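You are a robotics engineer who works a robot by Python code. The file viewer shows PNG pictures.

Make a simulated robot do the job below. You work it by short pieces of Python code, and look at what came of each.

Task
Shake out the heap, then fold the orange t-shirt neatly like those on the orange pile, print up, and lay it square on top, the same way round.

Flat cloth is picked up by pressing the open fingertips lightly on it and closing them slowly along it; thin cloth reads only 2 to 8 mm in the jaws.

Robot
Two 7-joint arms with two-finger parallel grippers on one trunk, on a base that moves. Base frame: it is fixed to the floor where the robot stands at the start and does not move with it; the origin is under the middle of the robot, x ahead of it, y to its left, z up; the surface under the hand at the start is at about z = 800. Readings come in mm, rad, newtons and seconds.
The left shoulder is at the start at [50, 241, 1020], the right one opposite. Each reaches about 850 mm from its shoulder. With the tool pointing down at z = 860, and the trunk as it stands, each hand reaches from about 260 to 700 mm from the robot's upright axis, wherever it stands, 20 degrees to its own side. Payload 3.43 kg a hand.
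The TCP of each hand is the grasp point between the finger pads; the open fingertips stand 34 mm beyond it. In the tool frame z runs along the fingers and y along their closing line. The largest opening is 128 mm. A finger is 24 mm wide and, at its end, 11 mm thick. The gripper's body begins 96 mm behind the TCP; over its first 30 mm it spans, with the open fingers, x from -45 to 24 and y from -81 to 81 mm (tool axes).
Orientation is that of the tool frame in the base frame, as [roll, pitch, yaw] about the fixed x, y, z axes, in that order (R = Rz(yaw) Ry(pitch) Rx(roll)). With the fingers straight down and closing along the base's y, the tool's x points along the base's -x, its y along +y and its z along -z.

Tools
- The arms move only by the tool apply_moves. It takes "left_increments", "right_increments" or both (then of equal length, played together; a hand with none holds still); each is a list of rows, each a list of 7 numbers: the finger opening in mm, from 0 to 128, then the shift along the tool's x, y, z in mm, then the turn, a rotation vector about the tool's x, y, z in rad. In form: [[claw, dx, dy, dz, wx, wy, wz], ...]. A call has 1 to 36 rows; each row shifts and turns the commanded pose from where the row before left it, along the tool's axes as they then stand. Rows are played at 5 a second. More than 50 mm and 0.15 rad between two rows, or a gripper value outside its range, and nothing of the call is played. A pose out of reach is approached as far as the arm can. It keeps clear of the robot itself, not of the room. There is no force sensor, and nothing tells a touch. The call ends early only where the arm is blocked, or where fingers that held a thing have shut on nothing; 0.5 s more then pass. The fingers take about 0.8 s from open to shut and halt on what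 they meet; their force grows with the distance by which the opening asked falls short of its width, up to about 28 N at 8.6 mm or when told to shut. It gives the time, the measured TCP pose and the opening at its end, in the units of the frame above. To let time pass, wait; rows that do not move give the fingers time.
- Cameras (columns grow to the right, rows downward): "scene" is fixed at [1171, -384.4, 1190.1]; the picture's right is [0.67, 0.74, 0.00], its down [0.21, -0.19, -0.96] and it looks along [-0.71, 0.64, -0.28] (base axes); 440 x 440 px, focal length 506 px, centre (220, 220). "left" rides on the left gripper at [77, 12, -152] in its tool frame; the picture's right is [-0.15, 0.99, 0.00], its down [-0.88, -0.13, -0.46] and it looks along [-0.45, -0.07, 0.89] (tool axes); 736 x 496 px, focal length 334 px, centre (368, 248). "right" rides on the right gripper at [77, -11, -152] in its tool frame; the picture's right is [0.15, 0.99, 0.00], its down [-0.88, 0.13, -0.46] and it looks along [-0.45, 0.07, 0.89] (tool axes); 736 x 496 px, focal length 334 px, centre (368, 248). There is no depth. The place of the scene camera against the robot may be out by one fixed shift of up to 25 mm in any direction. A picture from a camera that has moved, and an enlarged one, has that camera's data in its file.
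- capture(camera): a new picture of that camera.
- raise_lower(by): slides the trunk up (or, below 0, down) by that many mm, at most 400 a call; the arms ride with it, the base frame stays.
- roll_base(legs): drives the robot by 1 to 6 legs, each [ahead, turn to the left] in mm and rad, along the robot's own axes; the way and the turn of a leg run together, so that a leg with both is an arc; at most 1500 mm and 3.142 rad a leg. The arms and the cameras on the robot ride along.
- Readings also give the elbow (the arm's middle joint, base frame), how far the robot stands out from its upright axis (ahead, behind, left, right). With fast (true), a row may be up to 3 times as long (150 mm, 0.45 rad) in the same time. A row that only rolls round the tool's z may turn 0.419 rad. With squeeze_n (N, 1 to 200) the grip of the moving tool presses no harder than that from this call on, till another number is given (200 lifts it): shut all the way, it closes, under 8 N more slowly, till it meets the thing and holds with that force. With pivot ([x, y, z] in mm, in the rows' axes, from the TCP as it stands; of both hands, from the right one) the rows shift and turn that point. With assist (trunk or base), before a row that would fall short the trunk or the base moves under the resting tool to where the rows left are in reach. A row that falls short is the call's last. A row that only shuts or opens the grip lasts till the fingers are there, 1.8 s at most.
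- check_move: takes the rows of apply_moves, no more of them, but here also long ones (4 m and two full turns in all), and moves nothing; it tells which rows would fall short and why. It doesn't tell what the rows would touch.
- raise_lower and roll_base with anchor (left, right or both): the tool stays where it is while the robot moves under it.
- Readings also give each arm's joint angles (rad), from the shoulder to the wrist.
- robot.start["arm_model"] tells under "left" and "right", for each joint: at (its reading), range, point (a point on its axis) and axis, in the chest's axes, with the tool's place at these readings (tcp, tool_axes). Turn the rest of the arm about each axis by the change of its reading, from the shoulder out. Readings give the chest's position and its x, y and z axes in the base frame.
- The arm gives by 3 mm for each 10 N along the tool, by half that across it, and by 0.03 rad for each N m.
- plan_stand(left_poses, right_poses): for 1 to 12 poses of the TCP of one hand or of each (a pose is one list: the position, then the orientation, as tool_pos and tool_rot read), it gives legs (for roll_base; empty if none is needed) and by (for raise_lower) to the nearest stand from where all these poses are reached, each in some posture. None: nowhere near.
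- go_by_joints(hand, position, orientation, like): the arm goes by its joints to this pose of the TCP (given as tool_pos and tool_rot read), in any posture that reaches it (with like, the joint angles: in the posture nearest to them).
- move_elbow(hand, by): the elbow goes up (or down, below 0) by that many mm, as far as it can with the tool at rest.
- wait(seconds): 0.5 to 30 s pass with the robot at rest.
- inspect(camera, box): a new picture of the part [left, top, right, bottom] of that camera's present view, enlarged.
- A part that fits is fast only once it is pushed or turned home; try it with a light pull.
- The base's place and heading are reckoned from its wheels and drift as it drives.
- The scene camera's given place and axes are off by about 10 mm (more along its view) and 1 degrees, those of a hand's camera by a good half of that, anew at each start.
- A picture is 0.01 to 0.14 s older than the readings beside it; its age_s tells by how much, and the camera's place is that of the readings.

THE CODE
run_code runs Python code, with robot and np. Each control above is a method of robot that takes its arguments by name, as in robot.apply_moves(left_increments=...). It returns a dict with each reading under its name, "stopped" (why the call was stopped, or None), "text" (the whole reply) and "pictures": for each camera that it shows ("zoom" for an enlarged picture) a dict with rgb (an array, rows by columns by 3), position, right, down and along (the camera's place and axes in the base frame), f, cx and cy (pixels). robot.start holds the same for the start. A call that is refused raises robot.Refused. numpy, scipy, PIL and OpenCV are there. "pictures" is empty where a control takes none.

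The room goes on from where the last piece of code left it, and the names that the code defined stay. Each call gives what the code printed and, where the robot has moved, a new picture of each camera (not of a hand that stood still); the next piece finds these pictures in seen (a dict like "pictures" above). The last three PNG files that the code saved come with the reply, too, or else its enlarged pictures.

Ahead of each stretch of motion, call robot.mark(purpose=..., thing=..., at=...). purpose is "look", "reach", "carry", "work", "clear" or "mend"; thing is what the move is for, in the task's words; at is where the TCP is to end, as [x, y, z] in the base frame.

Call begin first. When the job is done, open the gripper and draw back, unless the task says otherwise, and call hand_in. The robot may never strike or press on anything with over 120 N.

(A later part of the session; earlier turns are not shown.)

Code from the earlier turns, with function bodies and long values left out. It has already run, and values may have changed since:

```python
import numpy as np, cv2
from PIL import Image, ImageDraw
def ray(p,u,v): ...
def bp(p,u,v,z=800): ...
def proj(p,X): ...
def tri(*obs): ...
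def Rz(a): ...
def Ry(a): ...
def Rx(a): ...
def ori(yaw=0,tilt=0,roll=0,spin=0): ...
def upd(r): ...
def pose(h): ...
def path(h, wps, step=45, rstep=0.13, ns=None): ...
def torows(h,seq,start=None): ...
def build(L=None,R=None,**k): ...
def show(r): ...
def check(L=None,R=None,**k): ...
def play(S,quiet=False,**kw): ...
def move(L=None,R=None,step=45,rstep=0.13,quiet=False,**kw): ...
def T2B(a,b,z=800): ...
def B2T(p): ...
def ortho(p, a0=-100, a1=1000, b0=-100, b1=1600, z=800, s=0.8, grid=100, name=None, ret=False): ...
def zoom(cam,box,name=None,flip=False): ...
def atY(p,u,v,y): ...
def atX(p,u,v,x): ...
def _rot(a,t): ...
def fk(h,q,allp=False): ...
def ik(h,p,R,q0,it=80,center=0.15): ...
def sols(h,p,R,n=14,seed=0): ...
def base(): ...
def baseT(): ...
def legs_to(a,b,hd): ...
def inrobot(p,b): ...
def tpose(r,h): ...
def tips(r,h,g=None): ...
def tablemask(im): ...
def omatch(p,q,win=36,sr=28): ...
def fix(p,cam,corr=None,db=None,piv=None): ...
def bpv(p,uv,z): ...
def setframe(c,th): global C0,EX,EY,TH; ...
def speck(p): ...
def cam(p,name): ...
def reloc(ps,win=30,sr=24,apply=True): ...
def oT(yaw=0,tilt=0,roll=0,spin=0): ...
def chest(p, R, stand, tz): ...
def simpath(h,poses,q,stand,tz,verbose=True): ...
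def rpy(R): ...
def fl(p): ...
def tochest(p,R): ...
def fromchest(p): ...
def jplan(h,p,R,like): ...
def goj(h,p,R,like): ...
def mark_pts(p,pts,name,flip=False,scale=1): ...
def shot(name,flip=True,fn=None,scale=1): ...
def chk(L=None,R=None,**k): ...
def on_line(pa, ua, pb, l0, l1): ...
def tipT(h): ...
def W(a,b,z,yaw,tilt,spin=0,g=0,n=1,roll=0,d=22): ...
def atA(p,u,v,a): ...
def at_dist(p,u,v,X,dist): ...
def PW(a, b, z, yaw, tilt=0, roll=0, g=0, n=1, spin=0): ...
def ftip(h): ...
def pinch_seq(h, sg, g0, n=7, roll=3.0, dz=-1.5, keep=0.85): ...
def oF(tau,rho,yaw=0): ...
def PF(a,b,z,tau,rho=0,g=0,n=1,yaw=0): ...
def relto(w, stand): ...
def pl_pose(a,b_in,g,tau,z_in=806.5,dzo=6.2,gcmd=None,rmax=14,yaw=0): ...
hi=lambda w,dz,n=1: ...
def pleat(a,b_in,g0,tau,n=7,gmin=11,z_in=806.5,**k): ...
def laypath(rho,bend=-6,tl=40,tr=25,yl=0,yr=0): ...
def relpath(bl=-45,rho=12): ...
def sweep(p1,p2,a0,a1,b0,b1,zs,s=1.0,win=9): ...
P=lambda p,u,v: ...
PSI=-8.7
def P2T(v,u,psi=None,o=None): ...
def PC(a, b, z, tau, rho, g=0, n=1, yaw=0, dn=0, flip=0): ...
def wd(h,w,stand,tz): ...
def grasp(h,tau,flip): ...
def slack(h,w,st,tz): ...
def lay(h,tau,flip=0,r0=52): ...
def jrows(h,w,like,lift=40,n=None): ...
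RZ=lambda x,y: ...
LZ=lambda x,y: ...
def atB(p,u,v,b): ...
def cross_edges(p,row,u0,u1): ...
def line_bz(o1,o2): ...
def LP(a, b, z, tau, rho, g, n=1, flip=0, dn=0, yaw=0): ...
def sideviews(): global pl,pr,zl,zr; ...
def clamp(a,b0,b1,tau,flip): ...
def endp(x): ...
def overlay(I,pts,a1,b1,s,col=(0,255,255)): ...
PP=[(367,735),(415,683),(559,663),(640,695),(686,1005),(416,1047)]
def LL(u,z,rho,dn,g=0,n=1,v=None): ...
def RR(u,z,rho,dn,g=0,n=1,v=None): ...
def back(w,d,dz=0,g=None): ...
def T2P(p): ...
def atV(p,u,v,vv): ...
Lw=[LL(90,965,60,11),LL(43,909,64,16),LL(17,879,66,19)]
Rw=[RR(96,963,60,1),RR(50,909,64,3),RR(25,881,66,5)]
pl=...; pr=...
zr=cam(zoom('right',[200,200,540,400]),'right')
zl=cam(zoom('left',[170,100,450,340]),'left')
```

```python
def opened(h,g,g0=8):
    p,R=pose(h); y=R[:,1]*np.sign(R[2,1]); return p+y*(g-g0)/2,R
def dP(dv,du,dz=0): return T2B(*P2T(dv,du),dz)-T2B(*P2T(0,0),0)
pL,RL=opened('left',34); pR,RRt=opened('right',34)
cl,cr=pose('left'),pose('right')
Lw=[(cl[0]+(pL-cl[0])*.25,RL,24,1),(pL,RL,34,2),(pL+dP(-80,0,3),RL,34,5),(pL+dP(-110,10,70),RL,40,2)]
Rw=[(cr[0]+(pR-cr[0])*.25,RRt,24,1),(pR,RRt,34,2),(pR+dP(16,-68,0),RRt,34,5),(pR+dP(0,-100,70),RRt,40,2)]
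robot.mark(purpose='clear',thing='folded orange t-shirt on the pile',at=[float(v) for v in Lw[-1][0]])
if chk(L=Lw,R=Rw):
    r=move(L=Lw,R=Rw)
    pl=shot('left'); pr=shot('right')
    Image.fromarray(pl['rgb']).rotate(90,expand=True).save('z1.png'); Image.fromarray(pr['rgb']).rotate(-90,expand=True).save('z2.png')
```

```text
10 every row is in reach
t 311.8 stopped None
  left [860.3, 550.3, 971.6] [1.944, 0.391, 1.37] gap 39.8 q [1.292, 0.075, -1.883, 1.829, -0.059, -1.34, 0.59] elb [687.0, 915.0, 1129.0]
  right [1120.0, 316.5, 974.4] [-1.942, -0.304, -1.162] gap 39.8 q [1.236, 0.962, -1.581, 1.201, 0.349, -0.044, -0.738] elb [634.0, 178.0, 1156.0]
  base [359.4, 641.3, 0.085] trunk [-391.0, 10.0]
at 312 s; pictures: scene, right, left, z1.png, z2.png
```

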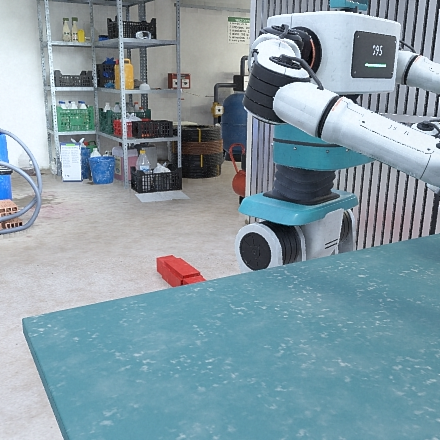

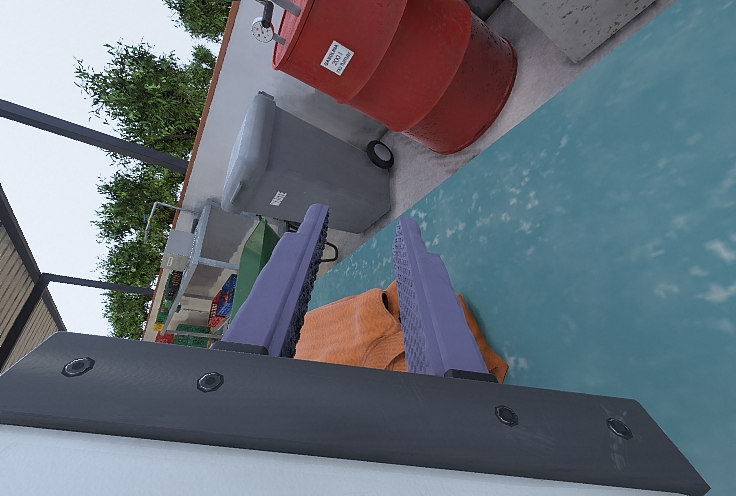

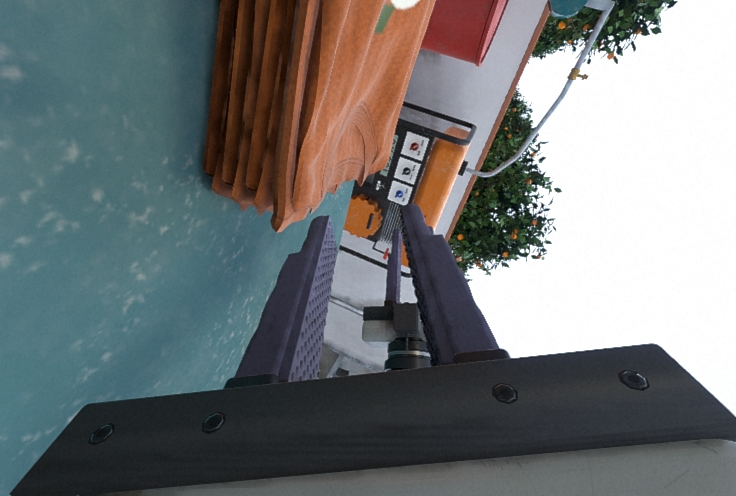

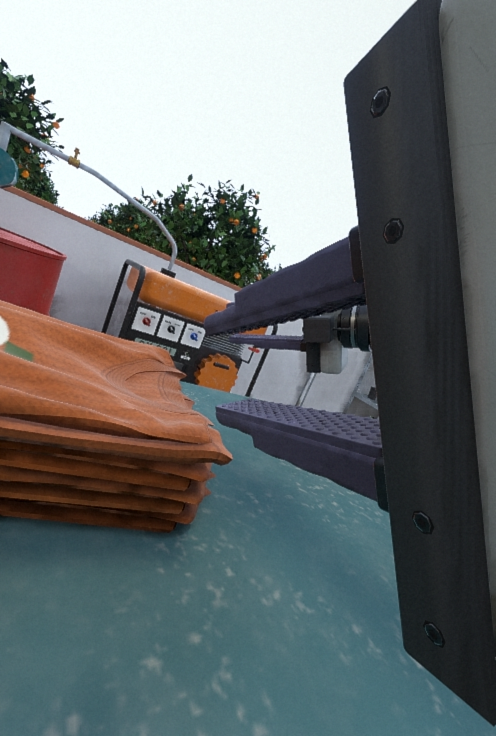

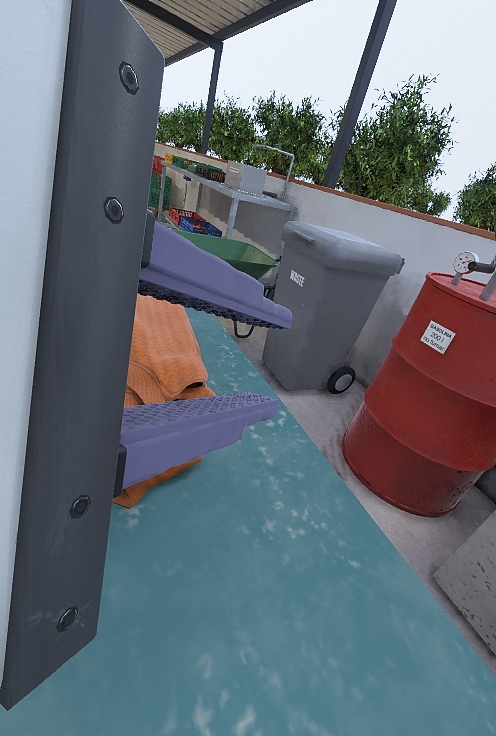

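```python
Lw=[PW(335,880,1215,-8,29,g=90)]
Rw=[PC(*P2T(40,-175),1130,22,80,g=90,yaw=PSI,dn=4,flip=1)]
robot.mark(purpose='clear',thing='folded orange t-shirt on the pile',at=[float(v) for v in Lw[-1][0]])
if chk(L=Lw,R=Rw):
    r=move(L=Lw,R=Rw)
    pl=shot('left'); pr=shot('right'); reloc([pl,pr])
    I=ortho(pl,300,760,620,1100,z=878,s=1.8,grid=50); overlay(I,PP,760,1100,1.8).save('o1.png')
    I=ortho(pr,300,760,620,1100,z=878,s=1.8,grid=50); overlay(I,PP,760,1100,1.8).save('o2.png')
```

```text
11 every row is in reach
t 315.1 stopped None
  left [912.3, 644.0, 1244.7] [3.142, 0.503, 2.772] gap 90.0 q [1.73, 0.04, -0.991, 1.269, 1.189, -1.799, 0.665] elb [696.0, 907.0, 1281.0]
  right [1003.9, 238.8, 1138.5] [-1.81, -0.063, -0.759] gap 89.8 q [1.908, 1.312, -2.122, 1.185, 0.0, 0.86, -0.093] elb [550.0, 119.0, 1243.0]
  base [359.4, 641.3, 0.085] trunk [-391.0, 10.0]
reloc n 153 shift [-5.   3.2] deg -0.20 res 1.1 -> 0.4
at 315 s; pictures: scene, right, left, o1.png, o2.png
```

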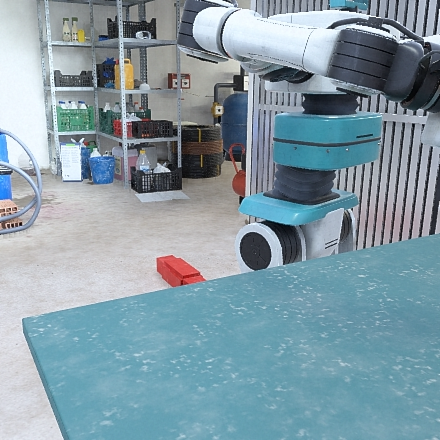

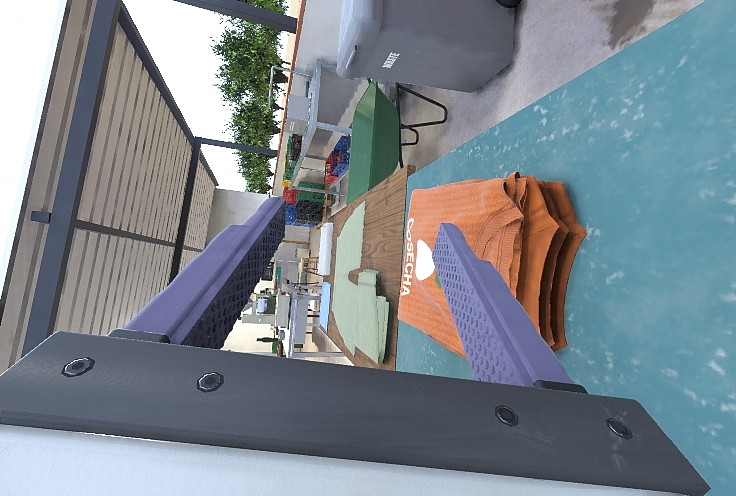

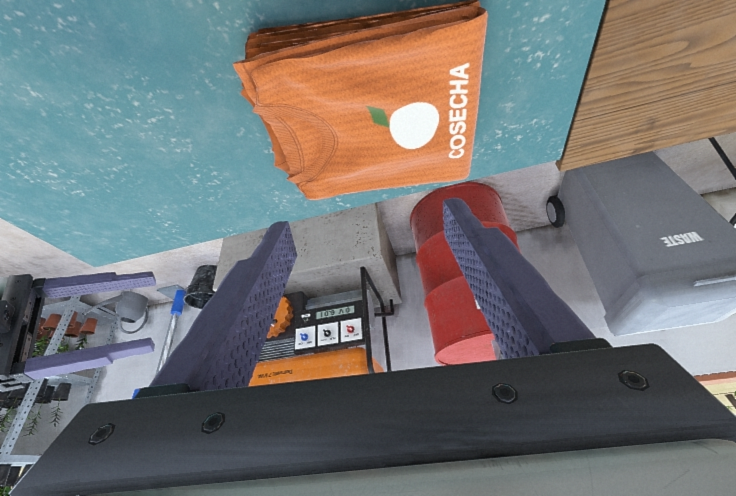

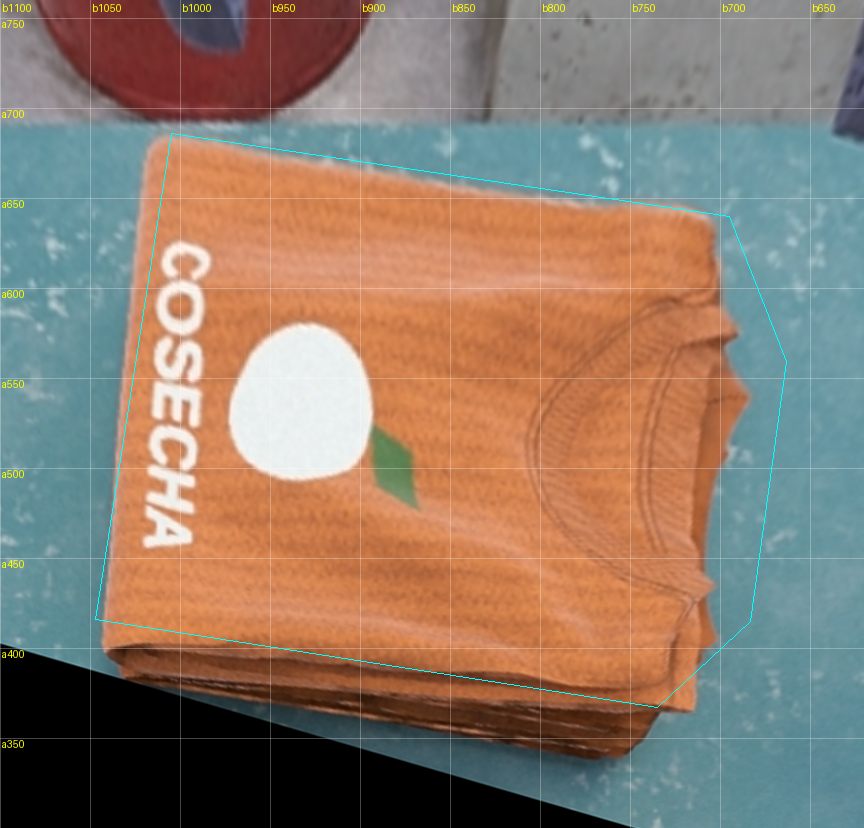

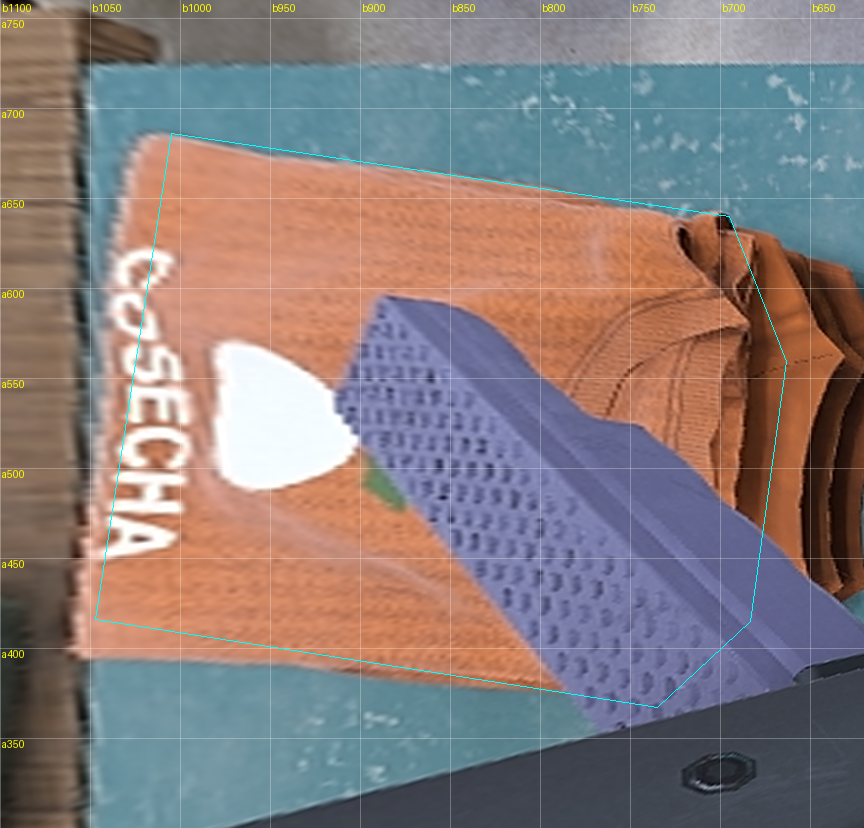

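```python
zl=cam(zoom('left',[210,0,520,210],'z1.png',True),'left')
zr=cam(zoom('right',[385,150,615,380]),'right'); Image.fromarray(zr['rgb']).rotate(-90,expand=True).save('z2.png')
Z,Cf=sweep(zl,zr,370,690,680,1050,np.arange(850,915,1.0),win=8)
for a in range(670,380,-25):
    print(a,' '.join(('%3d'%(Z[690-a,1050-b]-850) if Cf[690-a,1050-b]>0.45 else '  .') for b in range(1030,690,-20)))
```

```text
670   .   .  29  43  29  29  24   .   .  21  20  20   .   .  28  27  27
645  43  33   .   .  50   .  16   .   .   .  29  30  30   .   .   .   .
620   .   .  36   .   .  46   .   .   .  62  30  30   .   .   .   .  64
595   .   .   .   .   .   .  59   .  14  31   .   .   .  33   .  28   .
570  39   .   .   .   .  45  46   .   .   .   .   .   .   .  29   .  17
545  38   .   .  33   .   .   .   .   .   .   .   .   1  21  26   .  22
520  37   .  30  32  33  34   .   .   .   .   .   .   .   .   .   .  12
495  35  34  30   .  37  33   .   .   .   .   .   .   .  13   .   .  12
470  35   .  31   .   .   .   .   .  32   .   .   .  14  25   .   .   .
445  36  32   .   .  42  11  13   .  44   .   .   .   .   .   .   .   .
420  36   .   .   .  58   .  56  55  54  56  40  53  61   .   .   .   .
395  16  18  34   .   .  32  32  29   2  30   .   .   .   .   .   .   .
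at 315 s; pictures: z1.png, z2.png
```

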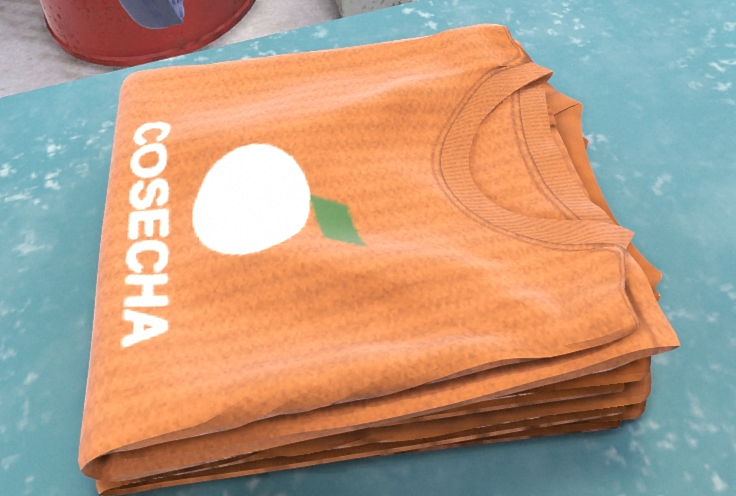

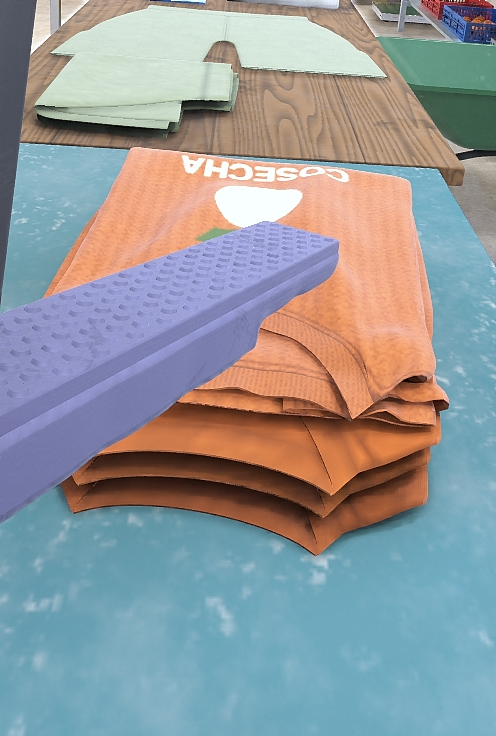

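```python
LZ2=lambda x,y:(zl,736-x,496-y); RZ2=lambda x,y:(zr,y,496-x)
F={'far collar tip':((552,72),(353,419)),'far shoulder':((506,27),(433,376)),'far hem corner':((528,58),(448,400)),'far fold corner':((128,74),(408,179)),'near fold corner':((81,462),(131,148)),'text C':((150,122),(349,176)),'text A':((124,346),(183,156)),'leaf tip':((362,245),(196,238)),'pile top collar tip':((583,104),(332,494))}
for k,(l_,r_) in F.items():
    X,e=tri(LZ2(*l_),RZ2(*r_)); print(k,'table',B2T(X).round(),'pile frame',T2P(B2T(X)),e[0])
for k,l_,z in (('near shoulder',(638,326),872),('near hem corner',(679,345),866),('near collar tip',(634,233),868)):
    print(k,T2P(B2T(bp(*LZ2(*l_),z))))
print('pile outline (earlier)',[T2P(np.r_[p,850])[:2].tolist() for p in PP])
print('bottom shirt collar tips',T2P(B2T(bp(*RZ2(317,555),806))),T2P(B2T(bp(*RZ2(74,513),806))))
print(ftip('left'),ftip('right'))
```

```text
far collar tip table [581. 688. 874.] pile frame [ 80.4 -15.5 873.7] 1.1
far shoulder table [629. 707. 888.] pile frame [125.5  11.2 888.3] 3.8
far hem corner table [627. 696. 870.] pile frame [124.7  -0.6 869.8] 18.2
far fold corner table [ 682. 1013.  881.] pile frame [131.2 321.7 881.2] 0.8
near fold corner table [ 397. 1039.  885.] pile frame [-154.1  304.7  885.4] 0.5
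text C table [617. 996. 888.] pile frame [ 70.1 295.2 888.1] 1.0
text A table [ 451. 1017.  889.] pile frame [-97.4 290.4 889.2] 1.0
leaf tip table [475. 870. 883.] pile frame [-51.4 148.5 882.8] 0.8
pile top collar tip table [569. 664. 841.] pile frame [ 72.3 -40.2 841.4] 1.3
near shoulder [-120.6   -4.5  872. ]
near hem corner [-131.3  -24.9  866. ]
near collar tip [-61.  -26.5 868. ]
pile outline (earlier) [[-138.0, -0.9], [-82.6, -45.0], [62.7, -43.0], [138.0, 0.9], [136.5, 314.3], [-136.7, 314.9]]
bottom shirt collar tips [ 69.  -48.9 806. ] [-75.8 -47.9 806. ]
[ 338.   879.7 1214.9] [ 521.3  537.  1130.5]
at 315 s; pictures: none, as the robot has not moved
```

Request:
hand_in()

```text
Handed in.
```

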